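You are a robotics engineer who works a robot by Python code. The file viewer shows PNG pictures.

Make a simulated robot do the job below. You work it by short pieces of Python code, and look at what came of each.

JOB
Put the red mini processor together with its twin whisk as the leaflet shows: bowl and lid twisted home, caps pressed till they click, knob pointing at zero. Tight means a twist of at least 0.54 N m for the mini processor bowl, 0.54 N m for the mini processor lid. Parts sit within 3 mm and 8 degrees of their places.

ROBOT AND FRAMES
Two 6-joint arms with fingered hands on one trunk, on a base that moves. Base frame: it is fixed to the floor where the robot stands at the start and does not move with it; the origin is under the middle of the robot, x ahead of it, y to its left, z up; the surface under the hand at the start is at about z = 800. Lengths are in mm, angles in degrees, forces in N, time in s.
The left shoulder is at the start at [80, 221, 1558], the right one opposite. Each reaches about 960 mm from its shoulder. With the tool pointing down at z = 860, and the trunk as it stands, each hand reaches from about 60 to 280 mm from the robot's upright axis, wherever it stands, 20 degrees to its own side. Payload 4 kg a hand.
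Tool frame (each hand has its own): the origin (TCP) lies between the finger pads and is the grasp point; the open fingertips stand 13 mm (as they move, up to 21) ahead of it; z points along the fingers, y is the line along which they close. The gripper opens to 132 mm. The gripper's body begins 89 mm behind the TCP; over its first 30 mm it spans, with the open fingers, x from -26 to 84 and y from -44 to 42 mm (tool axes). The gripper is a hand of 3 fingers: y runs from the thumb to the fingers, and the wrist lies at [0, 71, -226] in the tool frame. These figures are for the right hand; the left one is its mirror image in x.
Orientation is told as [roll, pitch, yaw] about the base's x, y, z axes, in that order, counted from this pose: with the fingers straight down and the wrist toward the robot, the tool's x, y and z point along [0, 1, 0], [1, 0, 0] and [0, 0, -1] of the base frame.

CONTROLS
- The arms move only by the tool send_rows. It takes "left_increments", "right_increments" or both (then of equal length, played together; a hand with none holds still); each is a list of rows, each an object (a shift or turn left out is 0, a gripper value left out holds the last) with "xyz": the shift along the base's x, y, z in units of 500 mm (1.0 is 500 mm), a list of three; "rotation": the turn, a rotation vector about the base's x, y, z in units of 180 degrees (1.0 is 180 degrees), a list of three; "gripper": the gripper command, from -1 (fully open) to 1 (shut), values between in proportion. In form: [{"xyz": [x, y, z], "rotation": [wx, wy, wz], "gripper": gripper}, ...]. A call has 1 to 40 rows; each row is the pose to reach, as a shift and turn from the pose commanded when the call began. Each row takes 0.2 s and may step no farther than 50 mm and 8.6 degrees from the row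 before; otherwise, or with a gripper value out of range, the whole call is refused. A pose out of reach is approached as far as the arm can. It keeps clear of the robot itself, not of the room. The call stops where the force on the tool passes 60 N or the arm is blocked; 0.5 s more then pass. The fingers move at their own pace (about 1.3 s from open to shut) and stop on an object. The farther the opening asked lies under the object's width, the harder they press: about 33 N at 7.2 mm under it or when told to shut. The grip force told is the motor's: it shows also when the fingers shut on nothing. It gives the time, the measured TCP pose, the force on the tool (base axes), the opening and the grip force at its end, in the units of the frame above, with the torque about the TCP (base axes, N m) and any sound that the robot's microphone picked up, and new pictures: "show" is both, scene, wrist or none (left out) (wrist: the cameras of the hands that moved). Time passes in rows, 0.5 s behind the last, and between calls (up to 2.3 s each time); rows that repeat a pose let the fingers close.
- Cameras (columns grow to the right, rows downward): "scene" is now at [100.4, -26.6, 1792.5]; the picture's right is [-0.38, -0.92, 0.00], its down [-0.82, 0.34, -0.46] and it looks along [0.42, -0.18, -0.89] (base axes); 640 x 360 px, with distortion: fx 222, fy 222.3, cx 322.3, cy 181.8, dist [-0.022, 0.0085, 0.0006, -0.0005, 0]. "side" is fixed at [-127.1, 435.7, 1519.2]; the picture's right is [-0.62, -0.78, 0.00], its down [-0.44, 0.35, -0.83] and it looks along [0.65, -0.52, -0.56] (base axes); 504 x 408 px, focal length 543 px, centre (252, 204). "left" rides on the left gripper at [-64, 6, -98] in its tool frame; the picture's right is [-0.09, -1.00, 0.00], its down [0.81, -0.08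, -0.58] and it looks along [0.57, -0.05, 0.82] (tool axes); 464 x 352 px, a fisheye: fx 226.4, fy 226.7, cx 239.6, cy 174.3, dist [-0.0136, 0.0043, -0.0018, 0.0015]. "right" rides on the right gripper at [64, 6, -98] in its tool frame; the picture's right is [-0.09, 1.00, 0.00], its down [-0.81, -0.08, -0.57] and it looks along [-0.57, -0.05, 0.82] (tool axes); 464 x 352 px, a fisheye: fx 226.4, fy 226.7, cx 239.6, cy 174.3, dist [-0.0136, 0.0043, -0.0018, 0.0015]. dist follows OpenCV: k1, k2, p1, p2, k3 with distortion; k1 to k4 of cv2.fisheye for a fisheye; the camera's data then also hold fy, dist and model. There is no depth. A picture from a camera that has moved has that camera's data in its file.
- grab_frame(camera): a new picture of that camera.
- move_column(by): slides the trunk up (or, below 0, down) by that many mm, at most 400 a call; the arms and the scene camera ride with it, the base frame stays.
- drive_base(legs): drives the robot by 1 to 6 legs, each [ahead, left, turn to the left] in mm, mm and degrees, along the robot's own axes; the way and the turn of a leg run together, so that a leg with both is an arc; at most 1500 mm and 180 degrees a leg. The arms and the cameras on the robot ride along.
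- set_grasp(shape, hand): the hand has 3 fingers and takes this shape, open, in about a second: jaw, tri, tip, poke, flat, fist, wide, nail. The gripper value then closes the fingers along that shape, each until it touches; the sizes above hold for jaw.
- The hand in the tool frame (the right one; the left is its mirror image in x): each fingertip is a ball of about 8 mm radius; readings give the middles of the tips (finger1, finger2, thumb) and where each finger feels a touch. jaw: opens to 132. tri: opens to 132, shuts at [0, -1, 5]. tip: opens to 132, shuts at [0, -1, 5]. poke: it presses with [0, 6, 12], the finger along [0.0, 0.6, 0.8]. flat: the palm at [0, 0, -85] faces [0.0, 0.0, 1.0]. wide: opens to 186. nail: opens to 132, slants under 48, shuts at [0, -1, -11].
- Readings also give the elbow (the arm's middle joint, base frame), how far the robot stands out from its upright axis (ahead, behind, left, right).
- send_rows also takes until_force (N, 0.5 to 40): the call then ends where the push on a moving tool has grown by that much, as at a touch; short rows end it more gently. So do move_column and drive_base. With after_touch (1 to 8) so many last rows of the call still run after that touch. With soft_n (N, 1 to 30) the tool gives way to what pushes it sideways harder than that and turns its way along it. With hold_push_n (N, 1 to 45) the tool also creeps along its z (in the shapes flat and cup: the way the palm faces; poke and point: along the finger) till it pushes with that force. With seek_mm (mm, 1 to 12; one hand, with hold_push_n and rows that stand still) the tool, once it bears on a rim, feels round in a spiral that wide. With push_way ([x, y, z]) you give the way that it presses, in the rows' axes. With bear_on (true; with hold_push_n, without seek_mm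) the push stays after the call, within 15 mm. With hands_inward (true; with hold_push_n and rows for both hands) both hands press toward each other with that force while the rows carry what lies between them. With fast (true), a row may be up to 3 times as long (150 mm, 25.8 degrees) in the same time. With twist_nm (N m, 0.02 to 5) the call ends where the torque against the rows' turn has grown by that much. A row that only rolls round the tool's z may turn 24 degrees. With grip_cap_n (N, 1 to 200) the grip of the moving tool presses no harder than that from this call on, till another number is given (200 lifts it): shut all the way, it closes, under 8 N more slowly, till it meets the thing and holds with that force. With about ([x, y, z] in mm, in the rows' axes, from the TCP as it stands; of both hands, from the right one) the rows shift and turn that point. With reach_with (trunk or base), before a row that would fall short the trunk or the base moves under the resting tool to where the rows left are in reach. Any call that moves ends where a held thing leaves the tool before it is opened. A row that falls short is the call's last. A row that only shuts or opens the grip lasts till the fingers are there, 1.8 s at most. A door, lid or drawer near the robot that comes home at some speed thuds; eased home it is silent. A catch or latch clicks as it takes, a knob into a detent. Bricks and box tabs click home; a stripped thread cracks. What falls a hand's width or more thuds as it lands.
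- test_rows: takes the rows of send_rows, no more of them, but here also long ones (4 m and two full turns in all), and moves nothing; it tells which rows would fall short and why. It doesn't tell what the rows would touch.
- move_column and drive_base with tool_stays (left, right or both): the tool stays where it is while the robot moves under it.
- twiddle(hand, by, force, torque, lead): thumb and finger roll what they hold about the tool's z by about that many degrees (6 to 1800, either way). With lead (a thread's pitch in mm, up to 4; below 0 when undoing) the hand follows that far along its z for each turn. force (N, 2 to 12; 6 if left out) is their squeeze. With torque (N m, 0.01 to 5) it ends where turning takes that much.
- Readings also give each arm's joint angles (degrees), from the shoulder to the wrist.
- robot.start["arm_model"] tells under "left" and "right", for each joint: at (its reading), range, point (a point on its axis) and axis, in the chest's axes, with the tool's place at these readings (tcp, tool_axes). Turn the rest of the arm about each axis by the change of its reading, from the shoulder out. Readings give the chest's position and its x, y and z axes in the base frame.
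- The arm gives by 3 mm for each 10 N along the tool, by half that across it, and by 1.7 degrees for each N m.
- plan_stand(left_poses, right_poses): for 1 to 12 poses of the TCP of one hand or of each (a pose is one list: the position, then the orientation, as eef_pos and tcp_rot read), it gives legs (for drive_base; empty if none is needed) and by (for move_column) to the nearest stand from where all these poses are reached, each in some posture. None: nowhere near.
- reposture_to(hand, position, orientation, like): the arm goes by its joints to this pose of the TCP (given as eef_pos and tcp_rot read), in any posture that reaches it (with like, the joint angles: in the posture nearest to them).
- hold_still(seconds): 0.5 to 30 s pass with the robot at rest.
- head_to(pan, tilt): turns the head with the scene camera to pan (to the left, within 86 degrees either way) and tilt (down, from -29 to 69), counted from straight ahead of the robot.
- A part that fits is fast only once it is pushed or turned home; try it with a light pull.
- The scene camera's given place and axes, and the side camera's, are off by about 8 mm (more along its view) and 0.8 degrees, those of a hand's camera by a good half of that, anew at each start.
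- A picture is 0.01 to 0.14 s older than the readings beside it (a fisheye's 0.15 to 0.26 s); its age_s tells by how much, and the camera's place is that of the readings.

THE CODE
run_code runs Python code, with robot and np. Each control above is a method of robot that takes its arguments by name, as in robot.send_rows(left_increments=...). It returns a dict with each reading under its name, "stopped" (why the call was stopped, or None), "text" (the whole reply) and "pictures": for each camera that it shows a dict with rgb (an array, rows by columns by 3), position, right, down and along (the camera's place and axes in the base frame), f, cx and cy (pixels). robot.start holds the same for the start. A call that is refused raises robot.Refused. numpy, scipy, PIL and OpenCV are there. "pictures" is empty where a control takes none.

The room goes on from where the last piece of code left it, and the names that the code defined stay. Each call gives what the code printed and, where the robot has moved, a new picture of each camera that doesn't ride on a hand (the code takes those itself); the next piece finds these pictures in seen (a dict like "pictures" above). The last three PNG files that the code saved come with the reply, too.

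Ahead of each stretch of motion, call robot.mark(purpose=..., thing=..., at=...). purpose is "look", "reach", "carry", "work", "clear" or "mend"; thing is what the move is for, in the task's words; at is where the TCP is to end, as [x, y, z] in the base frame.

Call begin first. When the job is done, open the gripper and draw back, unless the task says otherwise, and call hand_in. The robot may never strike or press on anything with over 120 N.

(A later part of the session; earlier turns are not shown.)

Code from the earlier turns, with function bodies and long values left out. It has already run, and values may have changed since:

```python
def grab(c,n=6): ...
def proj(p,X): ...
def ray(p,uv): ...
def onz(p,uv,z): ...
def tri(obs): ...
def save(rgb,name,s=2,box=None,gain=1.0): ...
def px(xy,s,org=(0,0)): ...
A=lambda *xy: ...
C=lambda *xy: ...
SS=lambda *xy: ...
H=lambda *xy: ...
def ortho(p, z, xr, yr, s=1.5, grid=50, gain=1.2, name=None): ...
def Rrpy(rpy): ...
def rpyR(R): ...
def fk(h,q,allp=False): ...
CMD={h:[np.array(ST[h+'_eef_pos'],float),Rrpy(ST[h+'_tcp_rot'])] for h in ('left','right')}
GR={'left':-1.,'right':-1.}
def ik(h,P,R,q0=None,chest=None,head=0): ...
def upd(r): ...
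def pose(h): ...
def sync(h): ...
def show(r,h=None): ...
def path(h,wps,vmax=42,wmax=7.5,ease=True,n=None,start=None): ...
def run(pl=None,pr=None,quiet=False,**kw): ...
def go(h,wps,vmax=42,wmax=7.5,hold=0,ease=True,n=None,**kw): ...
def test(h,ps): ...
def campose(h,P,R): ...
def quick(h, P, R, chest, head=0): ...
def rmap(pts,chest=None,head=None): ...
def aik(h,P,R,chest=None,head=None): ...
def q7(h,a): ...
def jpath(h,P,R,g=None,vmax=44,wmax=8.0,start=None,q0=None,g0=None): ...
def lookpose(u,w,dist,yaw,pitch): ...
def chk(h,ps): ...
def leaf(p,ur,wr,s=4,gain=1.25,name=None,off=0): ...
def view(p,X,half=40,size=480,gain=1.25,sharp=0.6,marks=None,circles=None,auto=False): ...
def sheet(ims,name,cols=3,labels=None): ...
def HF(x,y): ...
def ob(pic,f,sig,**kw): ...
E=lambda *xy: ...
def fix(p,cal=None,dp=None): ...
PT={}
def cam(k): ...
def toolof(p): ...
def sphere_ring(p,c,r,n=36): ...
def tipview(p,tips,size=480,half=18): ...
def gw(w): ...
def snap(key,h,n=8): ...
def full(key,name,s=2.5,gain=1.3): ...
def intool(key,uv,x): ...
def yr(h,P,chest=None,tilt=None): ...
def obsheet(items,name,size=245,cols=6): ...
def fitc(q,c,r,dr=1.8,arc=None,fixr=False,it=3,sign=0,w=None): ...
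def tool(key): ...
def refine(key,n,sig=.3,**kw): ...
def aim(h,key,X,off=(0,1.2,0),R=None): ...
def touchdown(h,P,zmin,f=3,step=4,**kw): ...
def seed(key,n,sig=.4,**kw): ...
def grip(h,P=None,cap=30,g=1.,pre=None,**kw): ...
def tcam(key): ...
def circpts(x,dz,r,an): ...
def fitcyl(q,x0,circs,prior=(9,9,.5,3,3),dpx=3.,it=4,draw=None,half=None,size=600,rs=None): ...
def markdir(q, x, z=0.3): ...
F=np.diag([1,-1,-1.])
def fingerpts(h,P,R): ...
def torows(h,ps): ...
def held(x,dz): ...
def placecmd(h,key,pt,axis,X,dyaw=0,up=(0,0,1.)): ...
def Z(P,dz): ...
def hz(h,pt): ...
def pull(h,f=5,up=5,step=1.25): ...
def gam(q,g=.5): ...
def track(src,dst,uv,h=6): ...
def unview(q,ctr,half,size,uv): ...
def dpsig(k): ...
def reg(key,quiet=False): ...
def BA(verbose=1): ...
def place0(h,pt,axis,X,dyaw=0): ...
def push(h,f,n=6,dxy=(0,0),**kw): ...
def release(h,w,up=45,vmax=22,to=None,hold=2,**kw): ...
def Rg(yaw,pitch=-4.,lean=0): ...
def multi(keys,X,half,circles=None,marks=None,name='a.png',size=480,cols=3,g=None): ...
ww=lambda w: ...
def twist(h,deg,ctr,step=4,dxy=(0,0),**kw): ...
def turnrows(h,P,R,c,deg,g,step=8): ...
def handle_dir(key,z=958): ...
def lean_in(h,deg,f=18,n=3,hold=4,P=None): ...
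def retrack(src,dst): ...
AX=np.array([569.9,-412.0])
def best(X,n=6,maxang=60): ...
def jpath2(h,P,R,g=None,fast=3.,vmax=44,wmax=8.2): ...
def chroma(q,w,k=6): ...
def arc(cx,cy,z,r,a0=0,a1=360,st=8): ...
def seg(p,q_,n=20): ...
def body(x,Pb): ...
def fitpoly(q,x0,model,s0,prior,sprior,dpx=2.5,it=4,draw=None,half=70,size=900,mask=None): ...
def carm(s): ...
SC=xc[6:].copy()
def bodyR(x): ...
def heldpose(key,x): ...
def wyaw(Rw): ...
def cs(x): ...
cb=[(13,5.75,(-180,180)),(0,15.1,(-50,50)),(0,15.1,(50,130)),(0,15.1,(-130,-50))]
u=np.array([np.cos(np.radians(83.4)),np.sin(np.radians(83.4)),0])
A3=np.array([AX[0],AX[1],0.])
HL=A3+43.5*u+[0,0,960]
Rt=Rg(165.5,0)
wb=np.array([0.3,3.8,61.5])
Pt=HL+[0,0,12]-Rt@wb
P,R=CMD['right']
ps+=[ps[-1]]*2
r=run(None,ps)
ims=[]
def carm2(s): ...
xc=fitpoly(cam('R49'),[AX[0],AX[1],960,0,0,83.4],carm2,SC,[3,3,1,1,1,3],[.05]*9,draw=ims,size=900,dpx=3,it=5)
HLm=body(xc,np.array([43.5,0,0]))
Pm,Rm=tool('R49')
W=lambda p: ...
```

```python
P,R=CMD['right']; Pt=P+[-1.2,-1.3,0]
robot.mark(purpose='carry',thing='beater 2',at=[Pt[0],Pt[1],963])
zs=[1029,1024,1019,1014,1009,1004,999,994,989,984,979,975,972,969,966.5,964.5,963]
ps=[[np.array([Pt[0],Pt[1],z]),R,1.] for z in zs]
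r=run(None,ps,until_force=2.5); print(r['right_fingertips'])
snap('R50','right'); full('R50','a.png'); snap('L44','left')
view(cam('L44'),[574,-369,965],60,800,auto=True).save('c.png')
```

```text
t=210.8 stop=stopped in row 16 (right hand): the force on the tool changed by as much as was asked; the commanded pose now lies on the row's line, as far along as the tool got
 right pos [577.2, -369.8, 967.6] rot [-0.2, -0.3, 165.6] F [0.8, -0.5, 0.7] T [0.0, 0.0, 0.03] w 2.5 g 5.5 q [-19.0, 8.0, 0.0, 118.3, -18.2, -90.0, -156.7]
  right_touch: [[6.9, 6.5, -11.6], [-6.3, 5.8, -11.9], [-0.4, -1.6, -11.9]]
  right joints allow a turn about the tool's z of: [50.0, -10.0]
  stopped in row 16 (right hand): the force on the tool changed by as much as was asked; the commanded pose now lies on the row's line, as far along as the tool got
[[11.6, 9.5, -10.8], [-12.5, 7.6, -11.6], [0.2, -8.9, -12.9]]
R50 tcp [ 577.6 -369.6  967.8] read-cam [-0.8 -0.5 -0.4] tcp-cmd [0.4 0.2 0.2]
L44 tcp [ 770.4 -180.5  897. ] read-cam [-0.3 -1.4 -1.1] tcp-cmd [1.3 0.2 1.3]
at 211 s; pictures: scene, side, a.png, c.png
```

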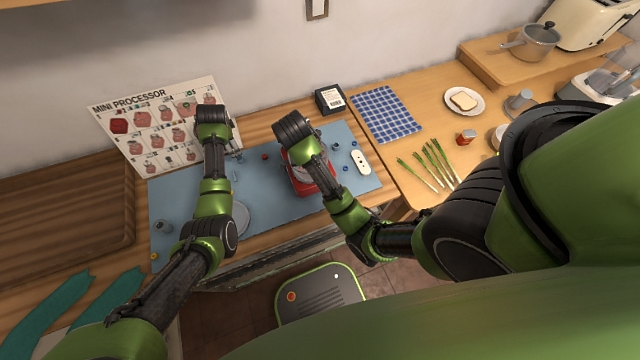

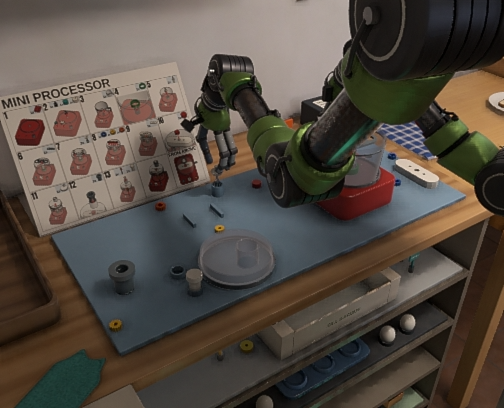

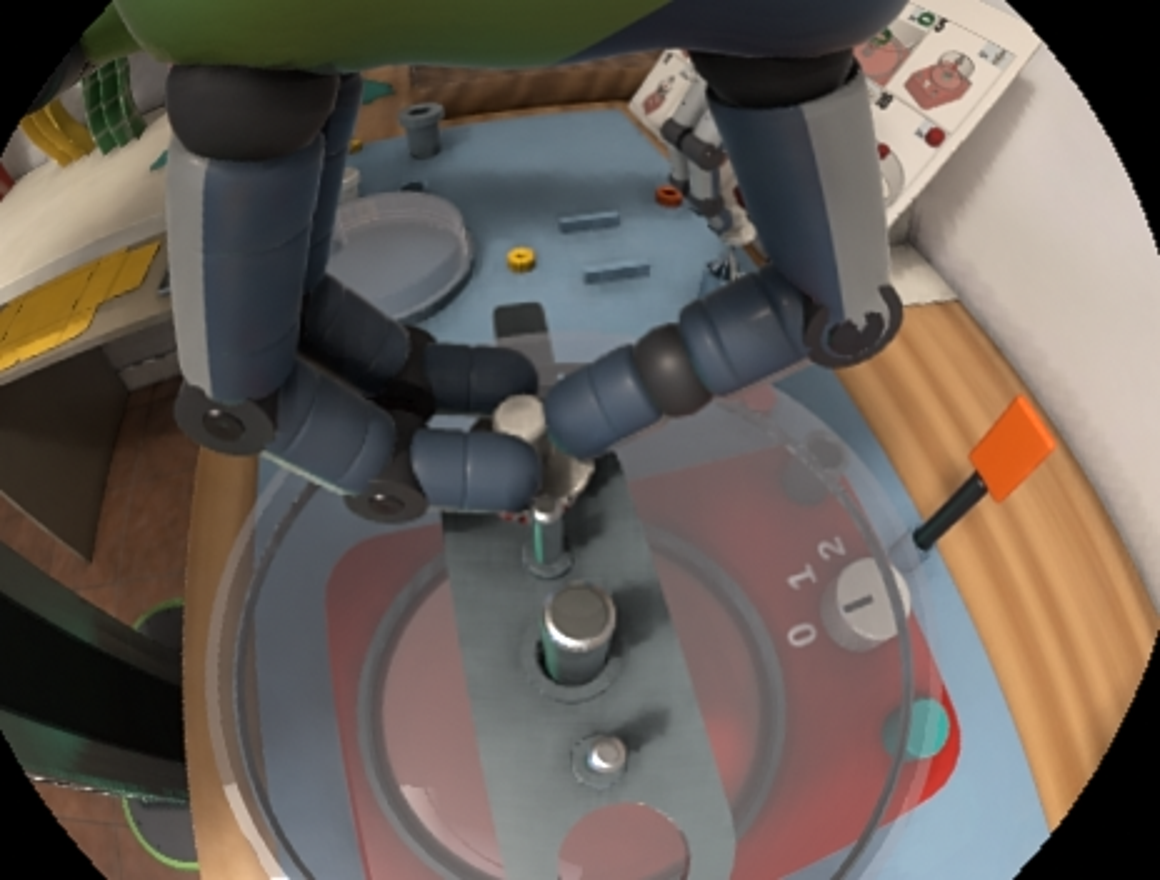

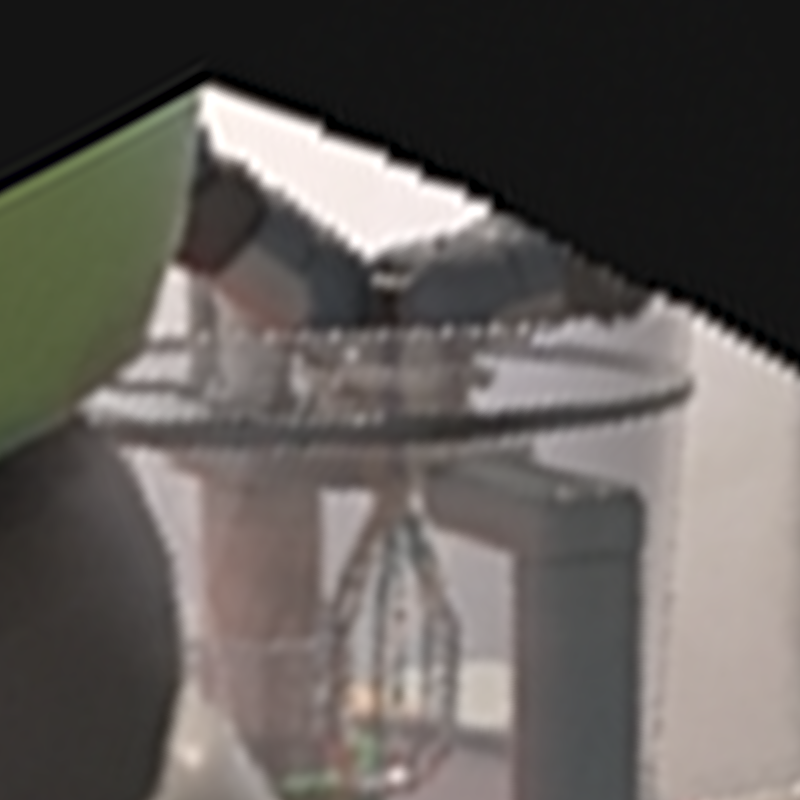

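```python
ob('R50',HF,.5,y2=(521,255),d0=(802,635),tealP=(920,731),knobP=(867,601),pusher=(421,110),org=(669,193))
reg('R50'); ims=[]
def carm3(s):
    w,L,hx,hr,br,cr,bz,pz,px=s
    return [seg([-35,w,0],[32,w,0]),seg([-35,-w,0],[38,-w,0]),arc(-hx,0,0,hr,-80,80),arc(0,0,26,5.5,0,360,12),arc(px,0,pz,2.8,0,360,20),arc(-px,0,pz,2.8,0,360,20),arc(0,0,bz,br,120,240)]
xc=fitpoly(cam('R50'),[AX[0],AX[1],960.5,0,0,83.6],carm3,SC,[3,3,1,1,1,3],[.05]*9,draw=ims,size=900,dpx=3,it=5)
HLm=body(xc,np.array([43.5,0,0])); print('hole',HLm.round(1))
Pm,Rm=tool('R50')
print('boss',W([0.3,3.9,7]).round(1))
ims.append(view(cam('R50'),W([0.3,3.8,0]),28,900,auto=True,circles=[(*W([0.3,4,-.7]),15.1),(*W([0.3,4,-13.5]),5.75),(*HLm,11.9)]))
sheet(ims,'b.png')
```

```text
R50 dp [ 0.82 -0.26  0.4  -0.13 -0.05  0.15] {'y2': (0.1, -0.3), 'd0': (1.4, -0.5), 'tealP': (-0.5, 0.6), 'knobP': (-1.4, 0.2), 'pusher': (0.4, -0.3), 'org': (-0.1, -0.2)}
fit [ 569.69 -412.44  961.32    0.64    1.73   83.61] shape [21.61 62.43 43.52 11.93  9.73  6.63  2.2  20.97 22.28] sd [0.06 0.1  0.29 0.33 0.2  0.13] cost/n 0.12
hole [ 574.5 -369.2  961.7]
boss [ 574.5 -369.3  961.1]
at 211 s; pictures: b.png
```

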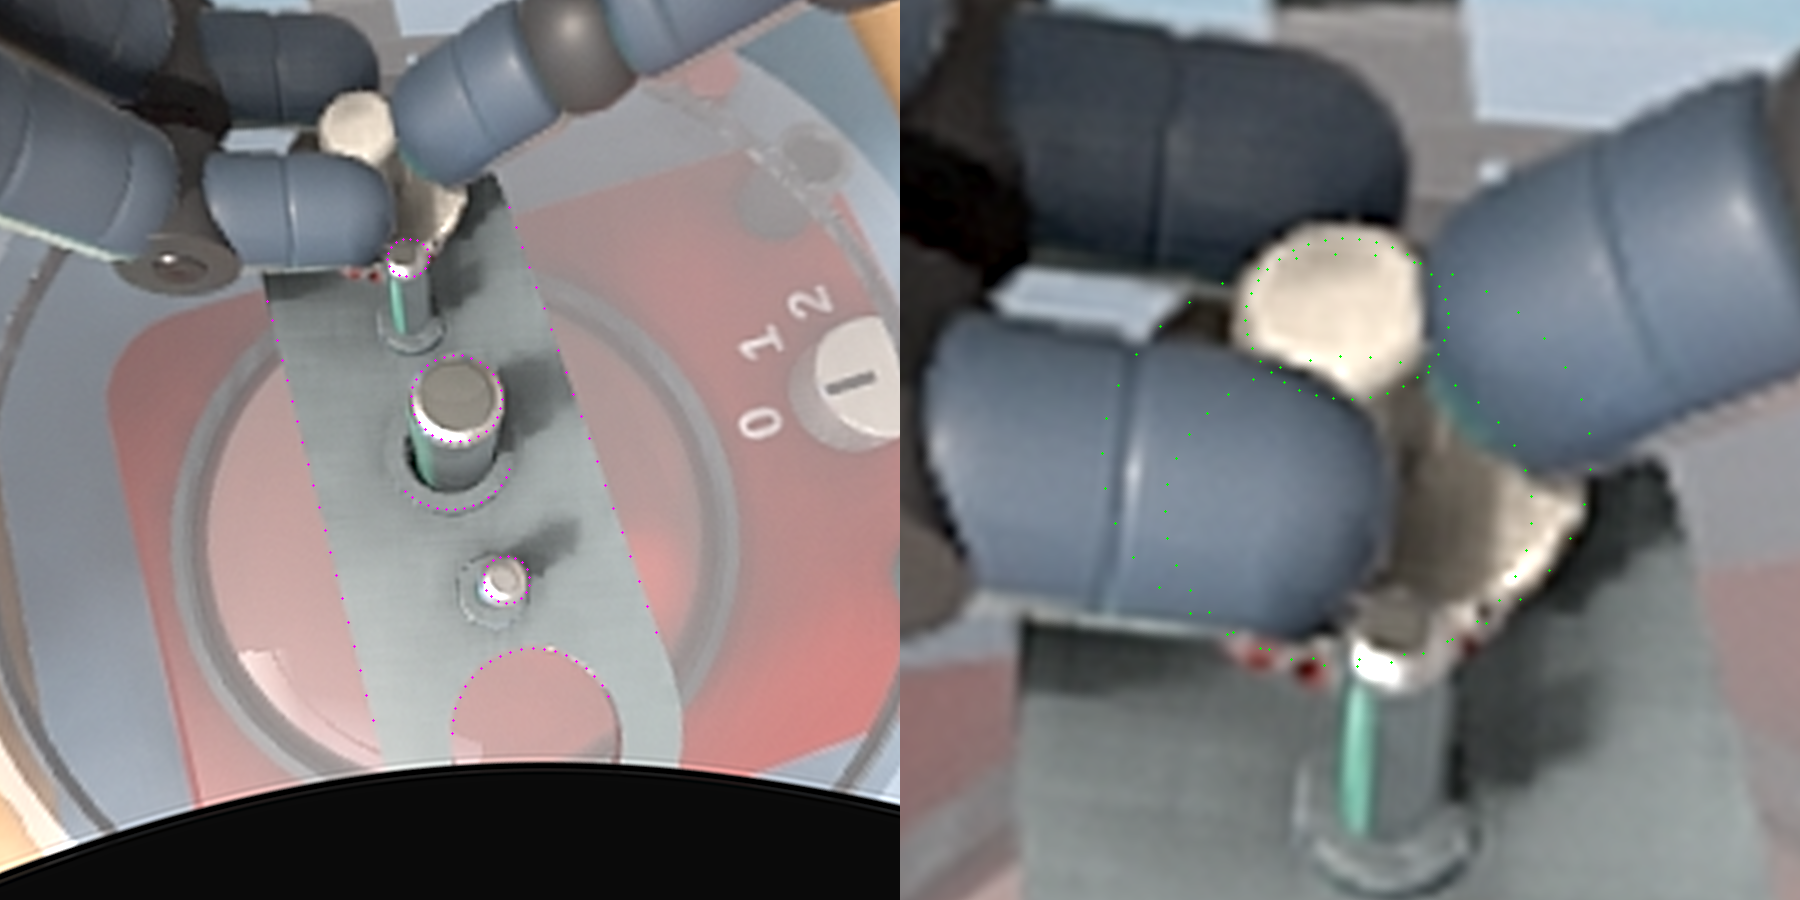

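```python
P,R=CMD['right']; g=gw(12)
robot.mark(purpose='clear',thing='beater 2',at=Z(P,40).tolist())
ps=[[Z(P,.3),R,g],[Z(P,1),R,g],[Z(P,3),R,g],[Z(P,10),R,g],[Z(P,22),R,gw(20)],[Z(P,34),R,gw(28)],[Z(P,40),R,gw(34)],[Z(P,40),R,gw(34)],[Z(P,40),R,gw(34)]]
r=run(None,ps); print(r['right_fingertips'])
snap('R51','right'); full('R51','a.png'); snap('L45','left')
view(cam('L45'),[574,-369,965],60,800,auto=True).save('c.png')
```

```text
t=213.1 stop=None
 right pos [577.9, -370.4, 1007.2] rot [-0.2, -0.2, 165.6] F [-0.1, 0.8, -0.5] T [-0.01, 0.02, -0.03] w 33.5 g 0.0 q [-18.9, 11.4, 0.0, 121.5, -18.3, -96.3, -158.9]
  left_mean force: [0.34, 0.16, -0.01]
  right_mean force: [-0.14, -0.15, 0.11]
  right joints allow a turn about the tool's z of: [40.0, -10.0]
[[12.8, 25.1, -11.0], [-12.3, 25.4, -11.3], [0.5, -25.8, -10.9]]
R51 tcp [ 578.3 -371.1 1007.5] read-cam [-0.9  1.4 -0.6] tcp-cmd [ 1.1 -1.3 -0.1]
L45 tcp [ 770.1 -180.4  897. ] read-cam [-0.3 -1.3 -1.1] tcp-cmd [1.  0.3 1.3]
at 213 s; pictures: scene, side, a.png, c.png
```

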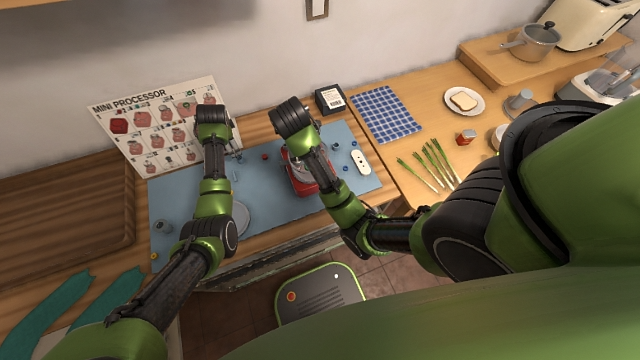

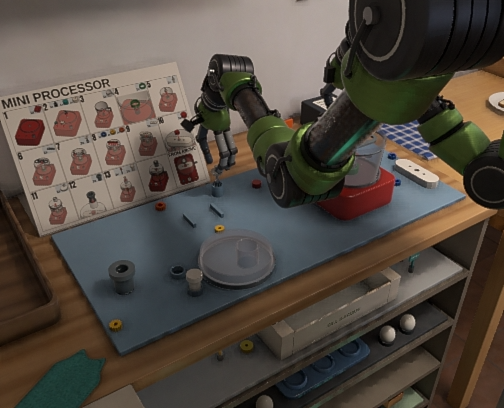

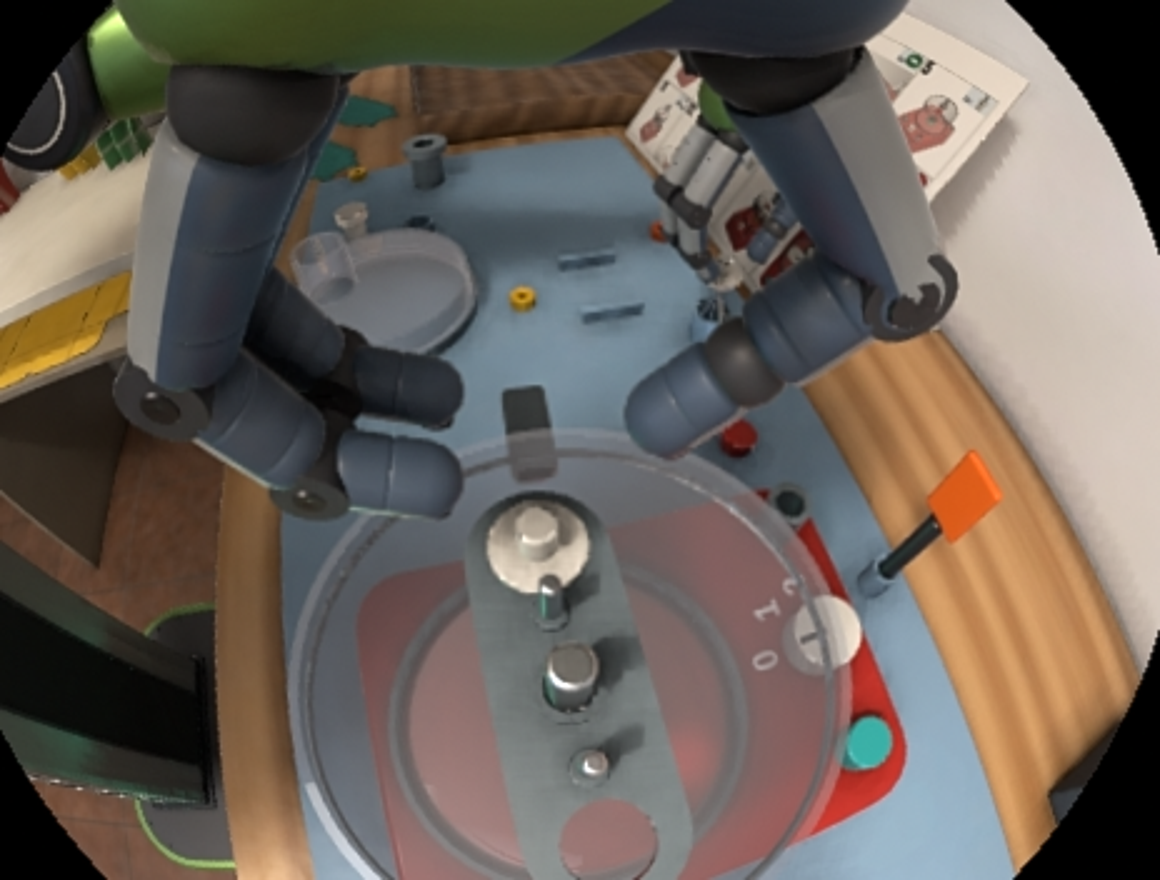

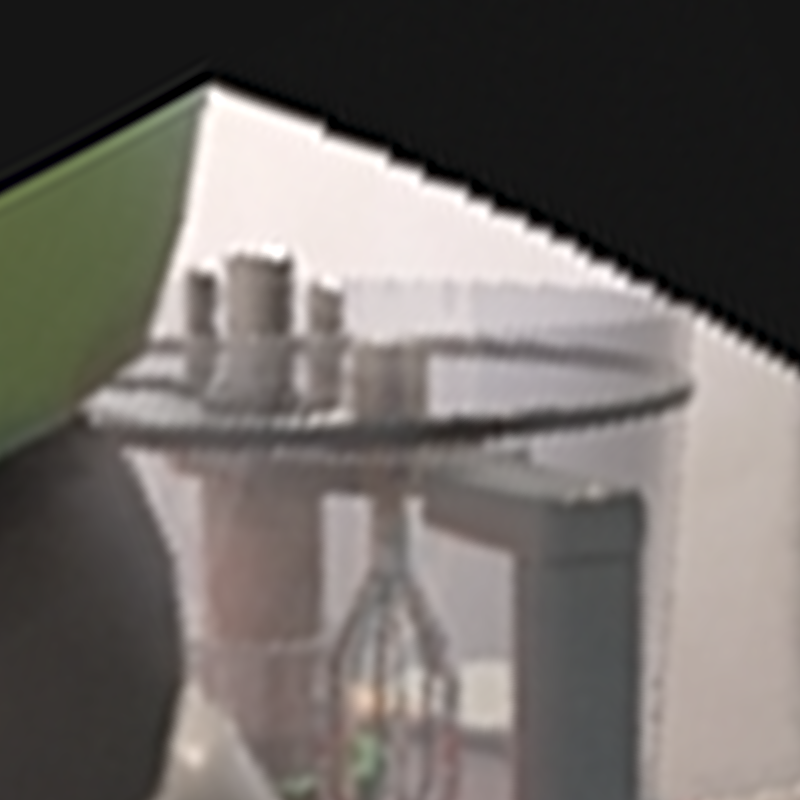

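```python
ims=[]
Pm,Rm=tool('L45'); x0=F@Rm.T@(np.array([766.4,-181,875.3])-Pm); print(x0)
x=fitcyl(tcam('L45'),[*x0,3,0],cb,prior=(9,9,.7,2,2),draw=ims,half=30,rs=.1,dpx=4); pt,ax=held(x,11)
X=Pm+Rm@pt; print('stub point',X.round(1),(Rm@ax).round(3))
sheet(ims,'c.png')
```

```text
[  0.47171482  -2.52931184 -21.90640129]
fit [  0.65  -1.47 -22.12   3.72   1.96] dr [-0.12  0.05 -0.03 -0.02] sd [0.32 0.09 0.53 0.51 0.47] cost/n 0.17
stub point [ 767.4 -181.5  886. ] [-0.008 -0.036  0.999]
at 213 s; pictures: c.png
```

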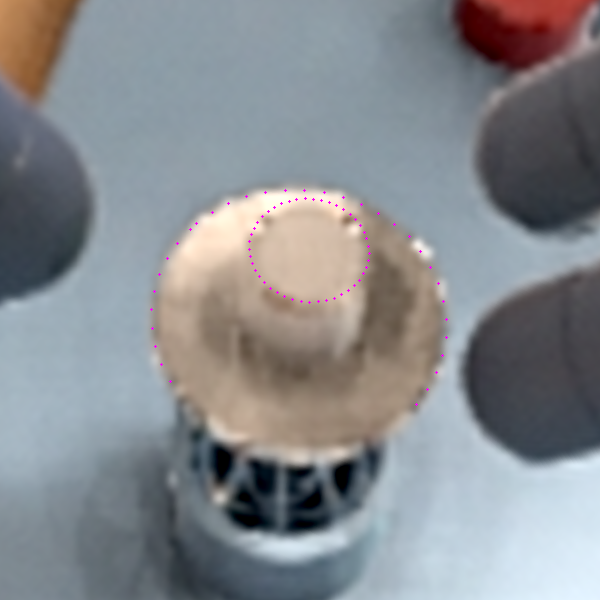

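```python
robot.mark(purpose='reach',thing='beater 1 (right hand: blue gear)',at=[770,-181,875])
r=upd(robot.set_grasp(shape='nail',hand='left')); GR['left']=-1.
R1=Rg(182,0); Pg=aim('left','L45',[767.3,-181.3,875.3],off=(0,3.0,-0.7),R=R1); print(Pg)
P,R=CMD['left']; g=gw(11.5)
pl=[[P+(Z(Pg,20)-P)*a,Rg(182,-3*(1-a)),g] for a in np.linspace(0,1,9)[1:]]+[[Z(Pg,d),R1,g] for d in [17,12,7,3.5,2]]
GB=PT['blueB'].copy(); Rb=Rg(142,0); Pb=np.array([GB[0],GB[1],835.])
P,R=CMD['right']
pr=path('right',[(P+[0,-40,12],None,None),(np.array([610,-570,985.]),Rg(150,0),None),(Z(Pb,45),Rb,None),(Pb,Rb,gw(34))],vmax=34); pr+=[pr[-1]]*2
print(len(pl),len(pr)); assert chk('left',pl) and chk('right',pr)
r=run(pl,pr); print(r['left_fingertips'],r['right_fingertips'])
snap('L46','left'); snap('R52','right'); full('R52','a.png'); ims=[]
x=fitcyl(tcam('L46'),[0,-3,-1.3,0,0],cb,prior=(9,9,1,2,2),draw=ims,half=30,rs=.1); print(held(x,11)[0].round(1)); sheet(ims,'c.png')
```

```text
[ 769.25698294 -181.45702995  873.26803789]
13 15
left reach margin 92 bend max 67 roll 158..159
right reach margin 149 bend max 97 roll -165..-160
t=217.3 stop=None
 left pos [770.5, -182.0, 876.7] rot [-0.1, -0.1, -178.0] F [-0.3, -0.2, 0.1] T [0.03, 0.01, 0.02] w 11.2 g 0.0 q [-13.8, 29.5, 0.0, 70.4, -14.4, -62.4, -157.7]
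 right pos [628.5, -652.3, 833.9] rot [0.5, 0.4, 142.0] F [-0.4, 0.4, -0.2] T [-0.01, 0.0, 0.01] w 33.4 g 0.2 q [15.3, 13.0, 0.0, 87.9, -13.7, -62.6, -159.6]
  left_mean force: [0.12, -0.08, 0.26]
  right_mean force: [0.48, -0.09, -0.02]
  left joints allow a turn about the tool's z of: [10.0, -90.0]
  right joints allow a turn about the tool's z of: [110.0, -10.0]
[[-11.6, 13.8, -10.6], [11.8, 13.8, -11.8], [-0.3, -15.7, -11.7]] [[12.8, 25.1, -11.0], [-12.3, 25.4, -11.3], [0.5, -25.8, -10.9]]
L46 tcp [ 770.4 -182.   876.8] read-cam [ 0.2  0.  -0.1] tcp-cmd [ 1.1 -0.6  1.5]
R52 tcp [ 628.4 -653.   834.3] read-cam [ 0.2  1.3 -0.8] tcp-cmd [ 0.2 -1.4 -0.7]
fit [-0.95 -3.27 -0.94  0.11  2.78] dr [-0.2   0.05  0.03  0.03] sd [0.39 0.11 0.56 0.5  0.45] cost/n 0.21
[ -0.4   3.3 -10. ]
at 217 s; pictures: scene, side, a.png, c.png
```

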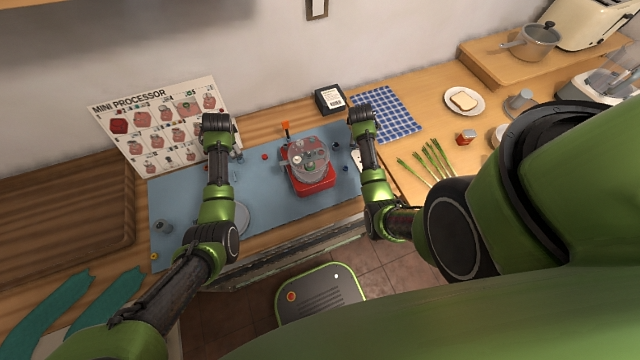

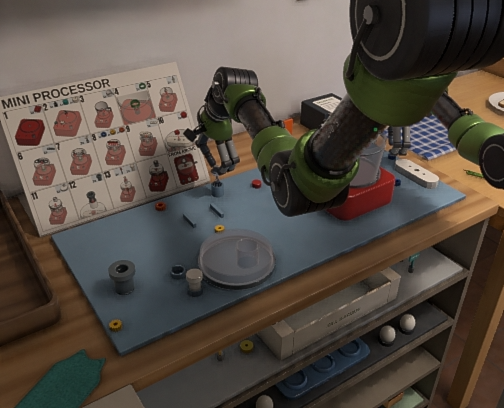

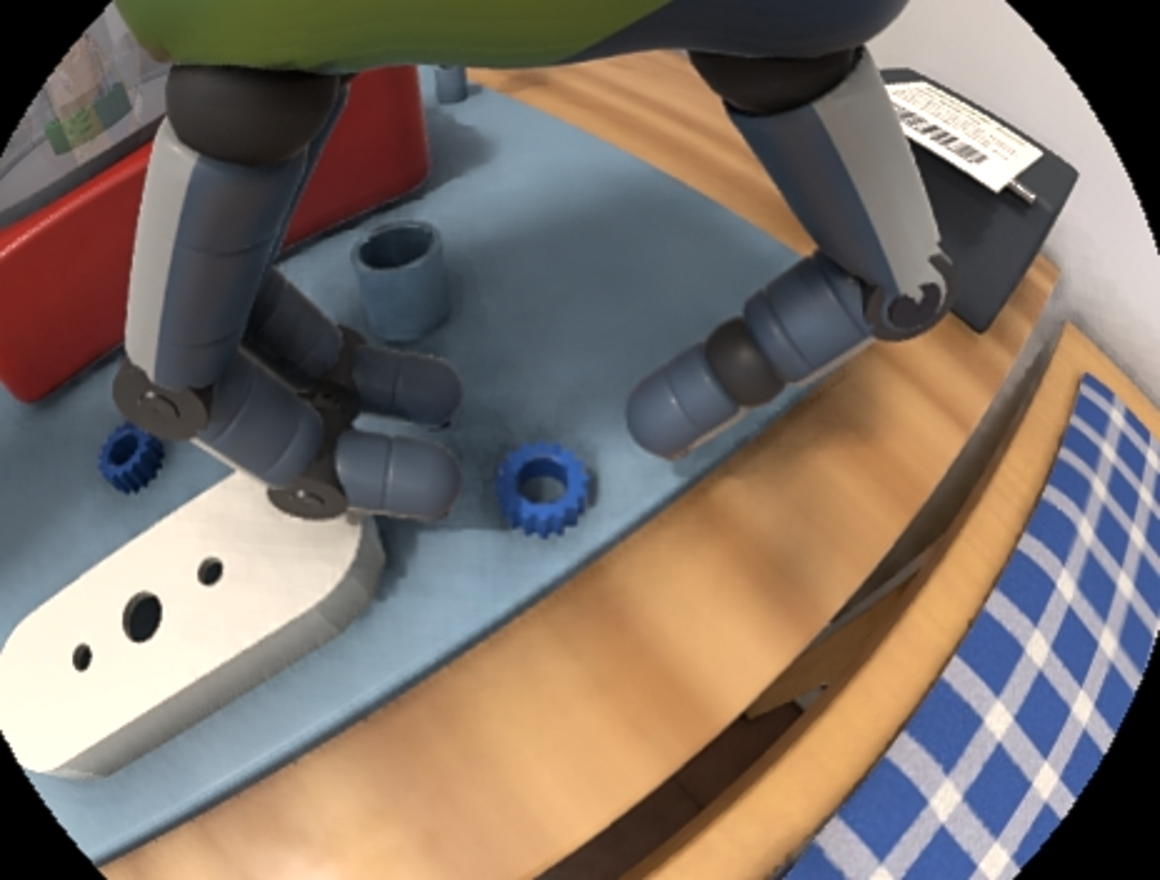

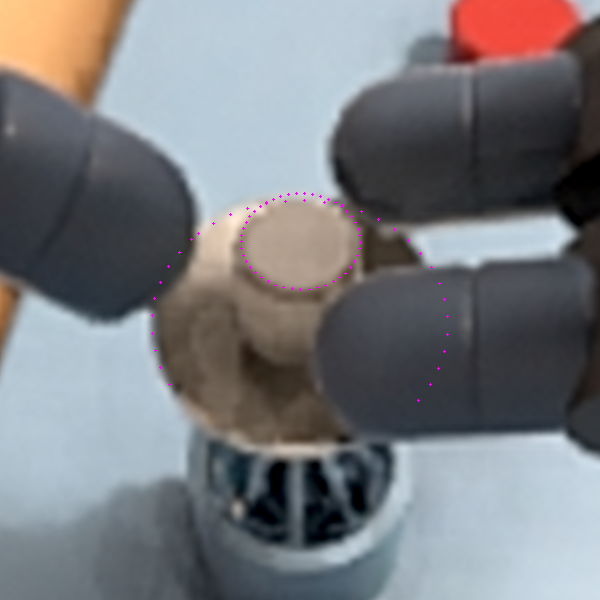

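```python
P,R=CMD['left']; P=P+R@np.array([-0.3,0,0])
r=touchdown('left',P,P[2]-4,f=1.2,step=0.8)
P,R=CMD['left']
r=run([[Z(P,.2),R,gw(7)],[Z(P,.2),R,gw(7)],[Z(P,.2),R,1.],[Z(P,.2),R,1.]],None,grip_cap_n=7); print(r['left_fingertips'])
snap('L47','left'); view(tcam('L47'),[0,-3,0],35,700,auto=True).save('c.png')
ob('R52',HF,.5,blueA=(124,452),blueB=(541,478),covC=(142,617),covN=(82,657),covF=(210,571))
reg('R52')
ortho(cam('R52'),811.7,(570,690),(-700,-590),s=8,grid=10,name='b.png')
```

```text
t=218.9 stop=stopped in row 6 (left hand): the force on the tool changed by as much as was asked; the commanded pose now lies on the row's line, as far along as the tool got
 left pos [770.2, -183.4, 874.3] rot [-0.1, -0.1, -178.0] F [-0.7, -0.4, -0.1] T [-0.02, -0.01, 0.01] w 11.2 g 0.2 q [-13.8, 29.5, 0.0, 70.1, -14.5, -62.1, -157.6]
  left joints allow a turn about the tool's z of: [10.0, -90.0]
  stopped in row 6 (left hand): the force on the tool changed by as much as was asked; the commanded pose now lies on the row's line, as far along as the tool got
t=220.1 stop=None
 left pos [770.2, -183.4, 874.3] rot [-0.1, -0.1, -178.0] F [-0.2, -0.4, -0.1] T [-0.03, 0.0, -0.01] w 4.5 g 7.0 q [-13.8, 29.5, 0.0, 70.2, -14.5, -62.1, -157.6]
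  left_mean force: [0.4, -0.19, 0.13]
  left_touch: [[-5.2, 6.4, -12.3], [5.8, 5.8, -11.8], [0.1, -1.9, -14.8]]
  right_mean force: [0.19, 0.21, 0.26]
  left joints allow a turn about the tool's z of: [10.0, -90.0]
[[-12.2, 8.7, -11.9], [11.9, 8.3, -11.4], [-0.5, -9.2, -14.5]]
L47 tcp [ 770.9 -182.9  874.6] read-cam [-1.5 -1.1 -0.6] tcp-cmd [0.7 0.5 0.1]
R52 dp [-0.48 -0.42 -0.28 -0.    0.06 -0.17] {'blueA': (-0.5, 0.8), 'blueB': (0.0, -1.0), 'covC': (0.2, 0.2), 'covN': (0.1, -0.1), 'covF': (0.1, -0.1)}
at 220 s; pictures: scene, side, c.png, b.png
```

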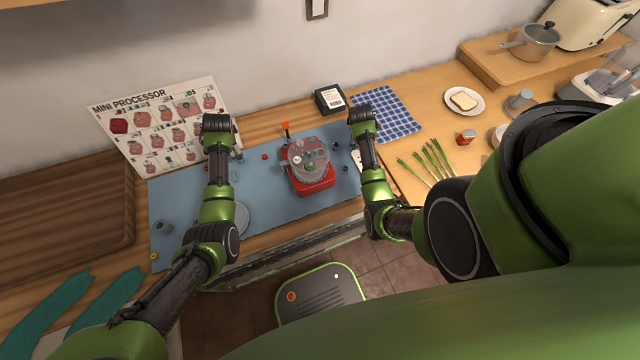

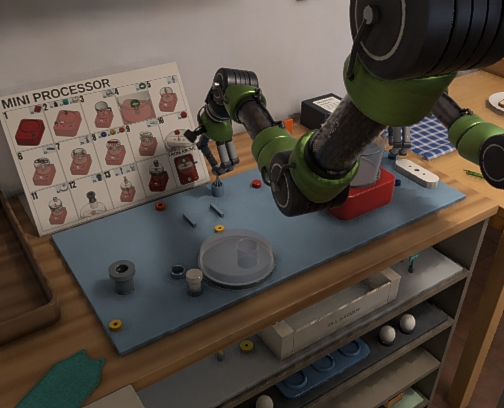

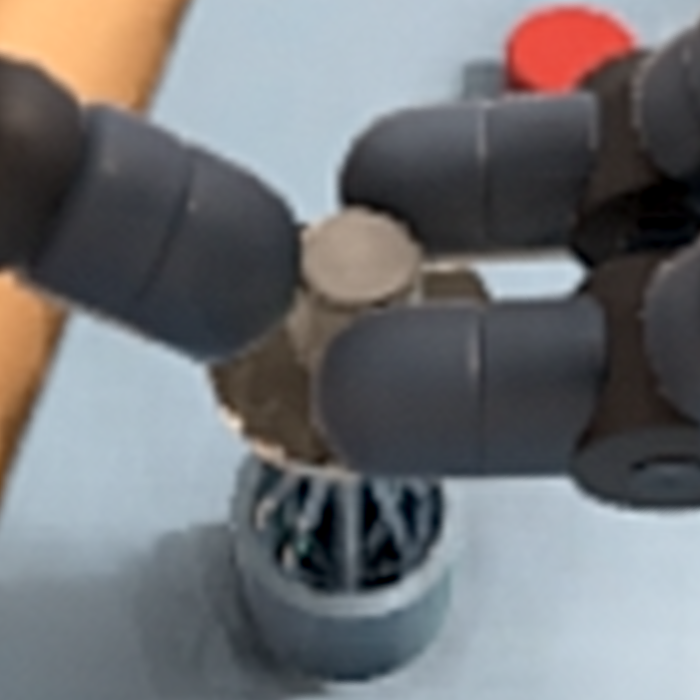

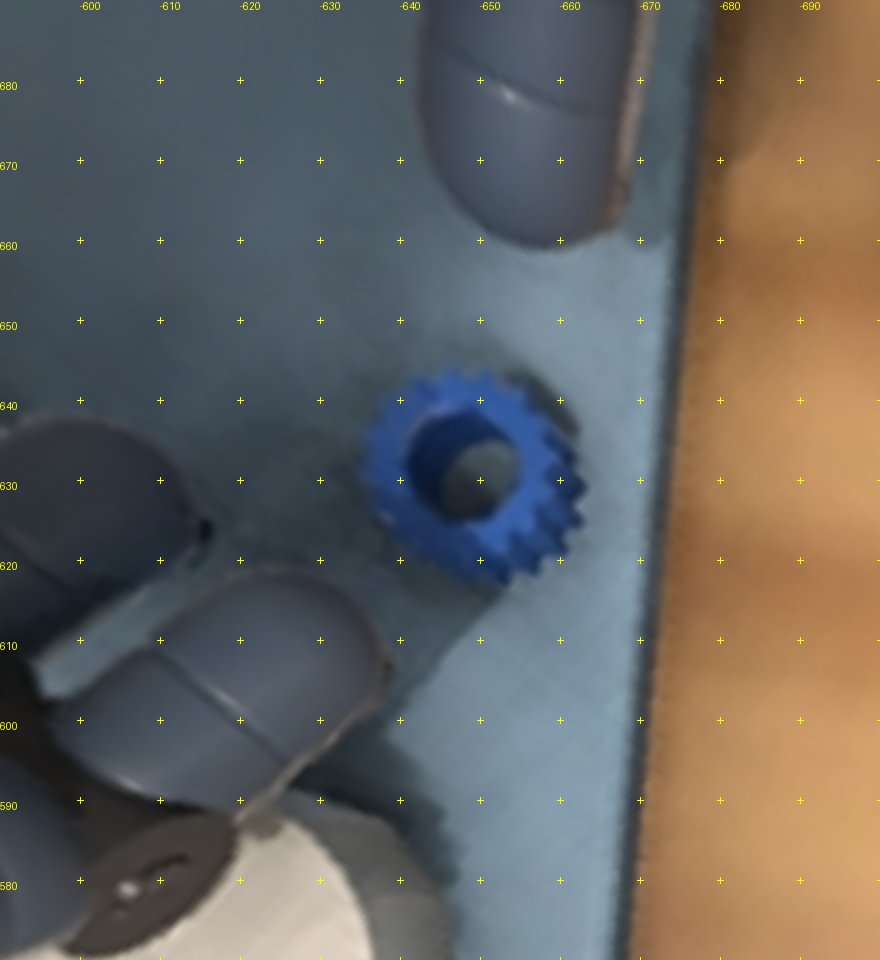

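```python
ims=[]
xg=fitcyl(cam('R52'),[628.5,-651.3,820.7],[(0,6.6,(-180,180))],prior=(3,3,.4,.2,.2),draw=ims,half=20,rs=.5)
Rb=Rg(110,1); Pb=aim('right','R52',[xg[0],xg[1],811.7],off=(0,0,-1.5),R=Rb); print(Pb)
pr=path('right',[(Z(Pb,18),Rb,gw(26)),(Z(Pb,4),Rb,None)],vmax=6,wmax=6)
P,R=CMD['left']
pl=[[Z(P,d),R,1.] for d in [2,6,13,22,33,46]]
Rt=Rg(181.5,0); wb=np.array([0,3.5,59.5]); HRm=body(xc,np.array([-43.5,0,0])); print(HRm)
Pt=np.array([HRm[0],HRm[1],973.])-Rt@wb
pl+=path('left',[(Z(P,120)+[-20,-15,0],None,None),(np.array([660,-330,1066.]),Rt,None),(np.array([Pt[0]+12,Pt[1]+12,1066.]),Rt,None),(Z(Pt,22),Rt,None),(Pt,Rt,None)],vmax=27,start=(pl[-1][0],R)); pl+=[pl[-1]]*2
assert chk('left',pl) and chk('right',pr)
robot.mark(purpose='carry',thing='beater 1',at=[Pt[0],Pt[1],965])
r=run(pl,pr); print(r['left_fingertips'],r['right_fingertips'])
snap('L48','left'); full('L48','a.png'); snap('R53','right'); full('R53','b.png'); snap('S14','scene'); snap('D14','side')
```

```text
fit [ 628.18 -651.95  820.69    0.02   -0.  ] dr [-0.09] sd [0.17 0.2  0.4  0.2  0.2 ] cost/n 0.06
[ 628.44426875 -650.02358954  811.2084298 ]
[ 564.84412338 -455.66660217  960.97823912]
left reach margin 91 bend max 99 roll 136..160
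right reach margin 120 bend max 74 roll -156..-122
t=226.2 stop=None
 left pos [567.5, -454.3, 1033.4] rot [-0.1, 0.0, -178.4] F [-0.2, 0.1, -0.3] T [0.02, -0.03, 0.03] w 1.9 g 7.2 q [-49.1, 35.2, 0.0, 88.0, -32.0, -96.2, -136.5]
 right pos [628.1, -650.1, 811.4] rot [0.4, 1.5, 110.2] F [0.0, 0.1, 0.2] T [0.05, 0.01, -0.03] w 26.2 g 0.1 q [10.7, 16.3, 0.0, 79.9, -34.9, -72.7, -121.6]
  left_mean force: [-0.13, 0.17, -0.25]
  left_touch: [[-6.3, 5.3, -11.8], [6.5, 5.8, -10.4], [0.5, -2.8, -12.7]]
  right_mean force: [-0.03, -0.12, -0.04]
  left joints allow a turn about the tool's z of: [40.0, -40.0]
  right joints allow a turn about the tool's z of: [80.0, -40.0]
[[-11.9, 8.4, -11.7], [12.4, 7.1, -11.5], [0.1, -9.5, -12.7]] [[11.9, 21.8, -11.0], [-11.7, 21.2, -11.1], [0.3, -22.5, -12.1]]
L48 tcp [ 567.3 -454.3 1033. ] read-cam [ 0.3 -0.1  0.8] tcp-cmd [-1.   1.3  0.5]
R53 tcp [ 628.6 -649.9  812.7] read-cam [-0.9 -0.4 -2.6] tcp-cmd [ 0.1  0.1 -2.5]
at 226 s; pictures: scene, side, a.png, b.png
```

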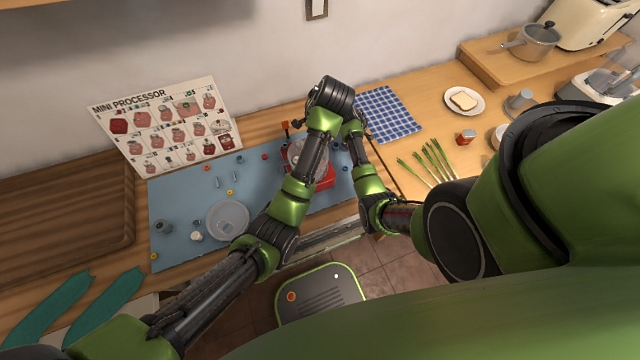

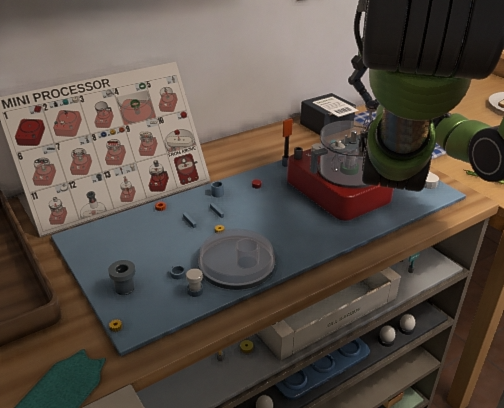

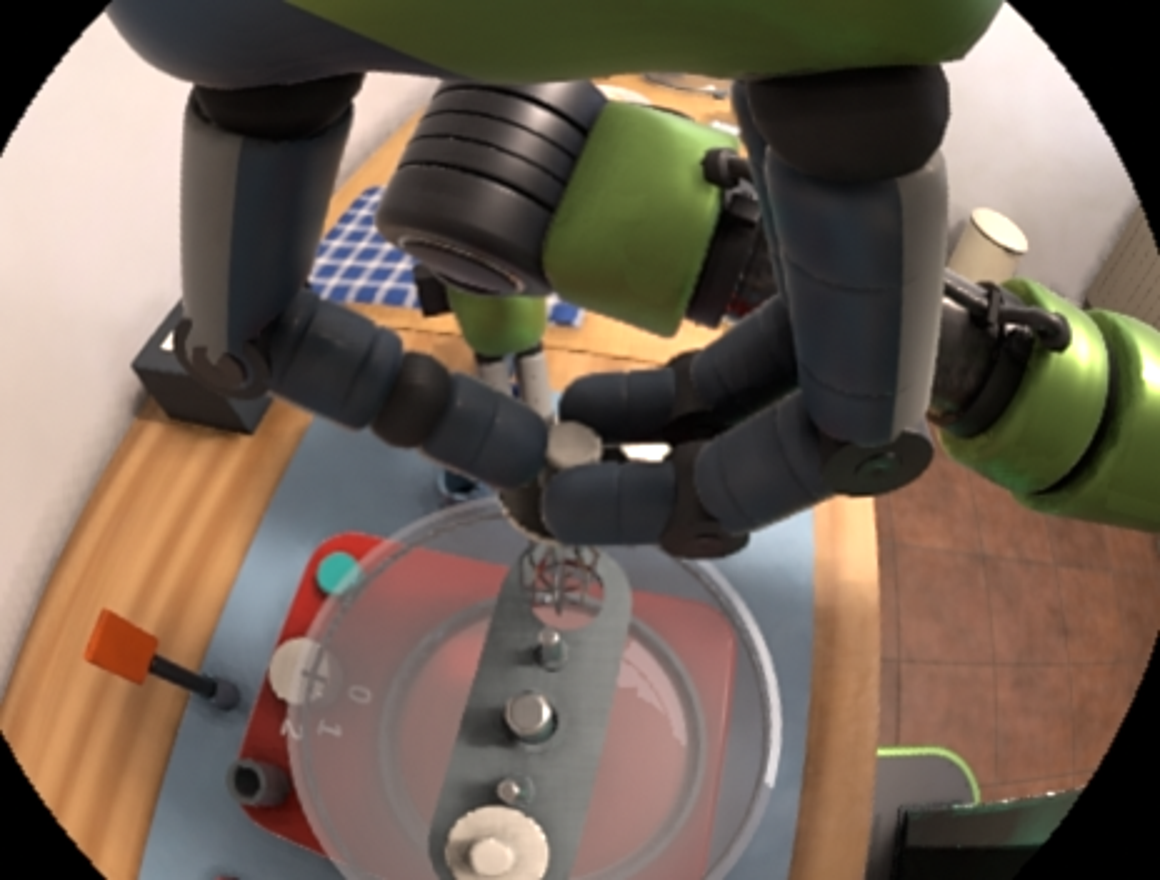

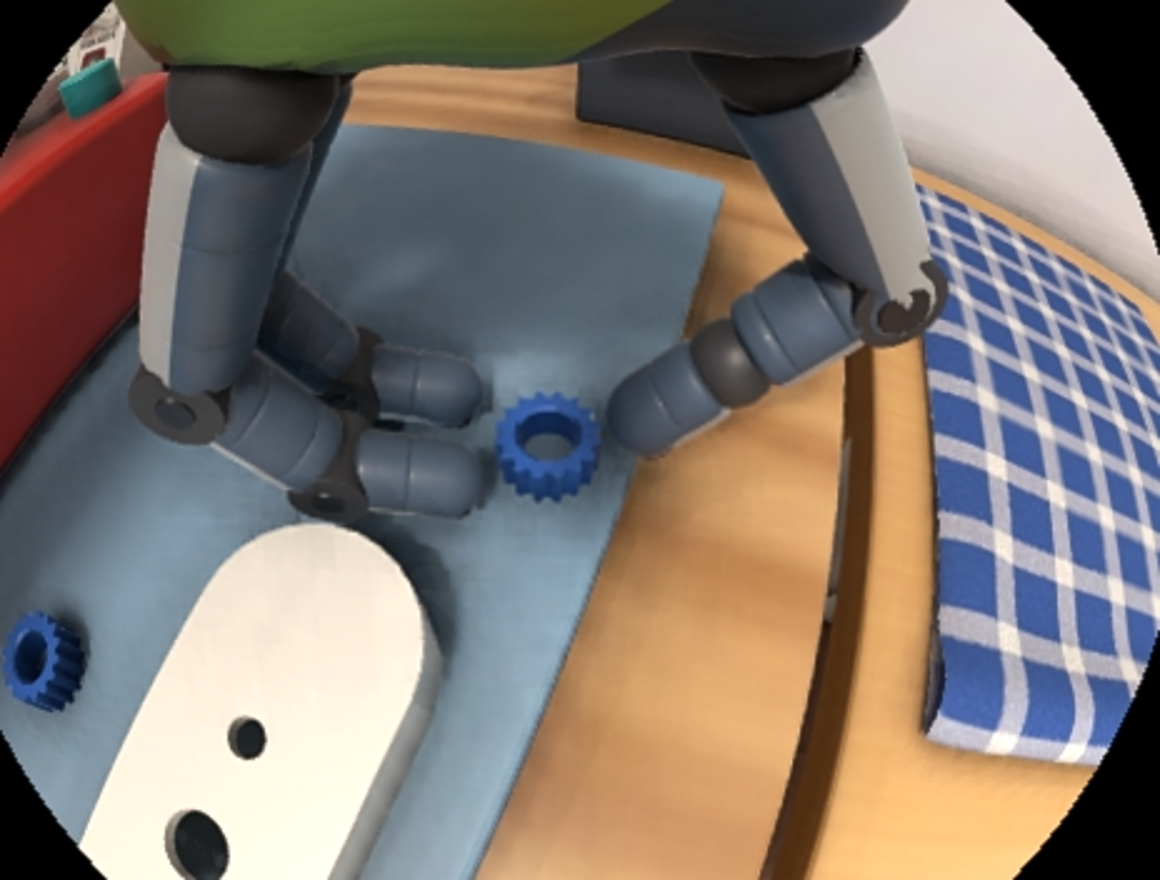

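```python
ob('L48',HF,.5,sock=(245,779),d0=(359,696),tealP=(337,571),knobP=(299,670),d2=(292,729))
reg('L48'); ims=[]
def carm4(s):
    w,L,hx,hr,br,cr,bz,pz,px=s
    return [seg([-40,w,0],[40,w,0]),seg([-40,-w,0],[40,-w,0]),arc(-L+w,0,0,w,90,130,5),arc(-L+w,0,0,w,230,270,5),arc(-hx,0,0,hr,-100,100),arc(hx,0,2.2,15.1,100,260),arc(0,0,26,5.5,0,360,12),arc(px,0,pz,2.8,0,360,20),arc(-px,0,pz,2.8,0,360,20)]
xc=fitpoly(cam('L48'),[569.7,-412.4,961,0,0,83.6],carm4,SC,[3,3,.7,1,1,3],[.05]*9,draw=ims,size=900,dpx=3,it=5)
HRm=body(xc,np.array([-43.5,0,0])); print('hole',HRm.round(1))
Pm,Rm=tool('L48')
print('beater top',W([0.1,3.6,-14.5]).round(1),'whisk',W([0.1,3.6,48]).round(1))
ims.append(view(cam('L48'),W([0.1,3.6,30]),36,900,auto=True,circles=[(*W([0.1,3.6,-14.5]),5.75),(*W([0.1,3.6,-1.7]),15.1),(*W([0.1,3.6,49]),10.8),(*HRm,11.9)],marks=[W([0.1,3.6,60.5])]))
sheet(ims,'b.png')
sheet([view(cam('D14'),W([0.3,3.8,25]),70,600,auto=True,marks=[W([0.1,3.6,60.5])])],'c.png')
```

```text
L48 dp [ 0.21 -0.06  0.11 -0.01 -0.02  0.02] {'sock': (0.0, -0.4), 'd0': (0.0, 1.1), 'tealP': (0.1, -0.2), 'knobP': (-0.2, -0.1), 'd2': (0.2, 0.1)}
fit [ 569.27 -412.62  960.94   -0.65    1.12   83.52] shape [21.6  62.44 43.5  11.93  9.72  6.63  2.2  20.97 22.28] sd [0.07 0.15 0.42 0.38 0.26 0.13] cost/n 0.10
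hole [ 564.4 -455.8  961.5]
beater top [ 564.  -454.6 1047.6] whisk [ 564.1 -454.4  985.1]
at 226 s; pictures: b.png, c.png
```

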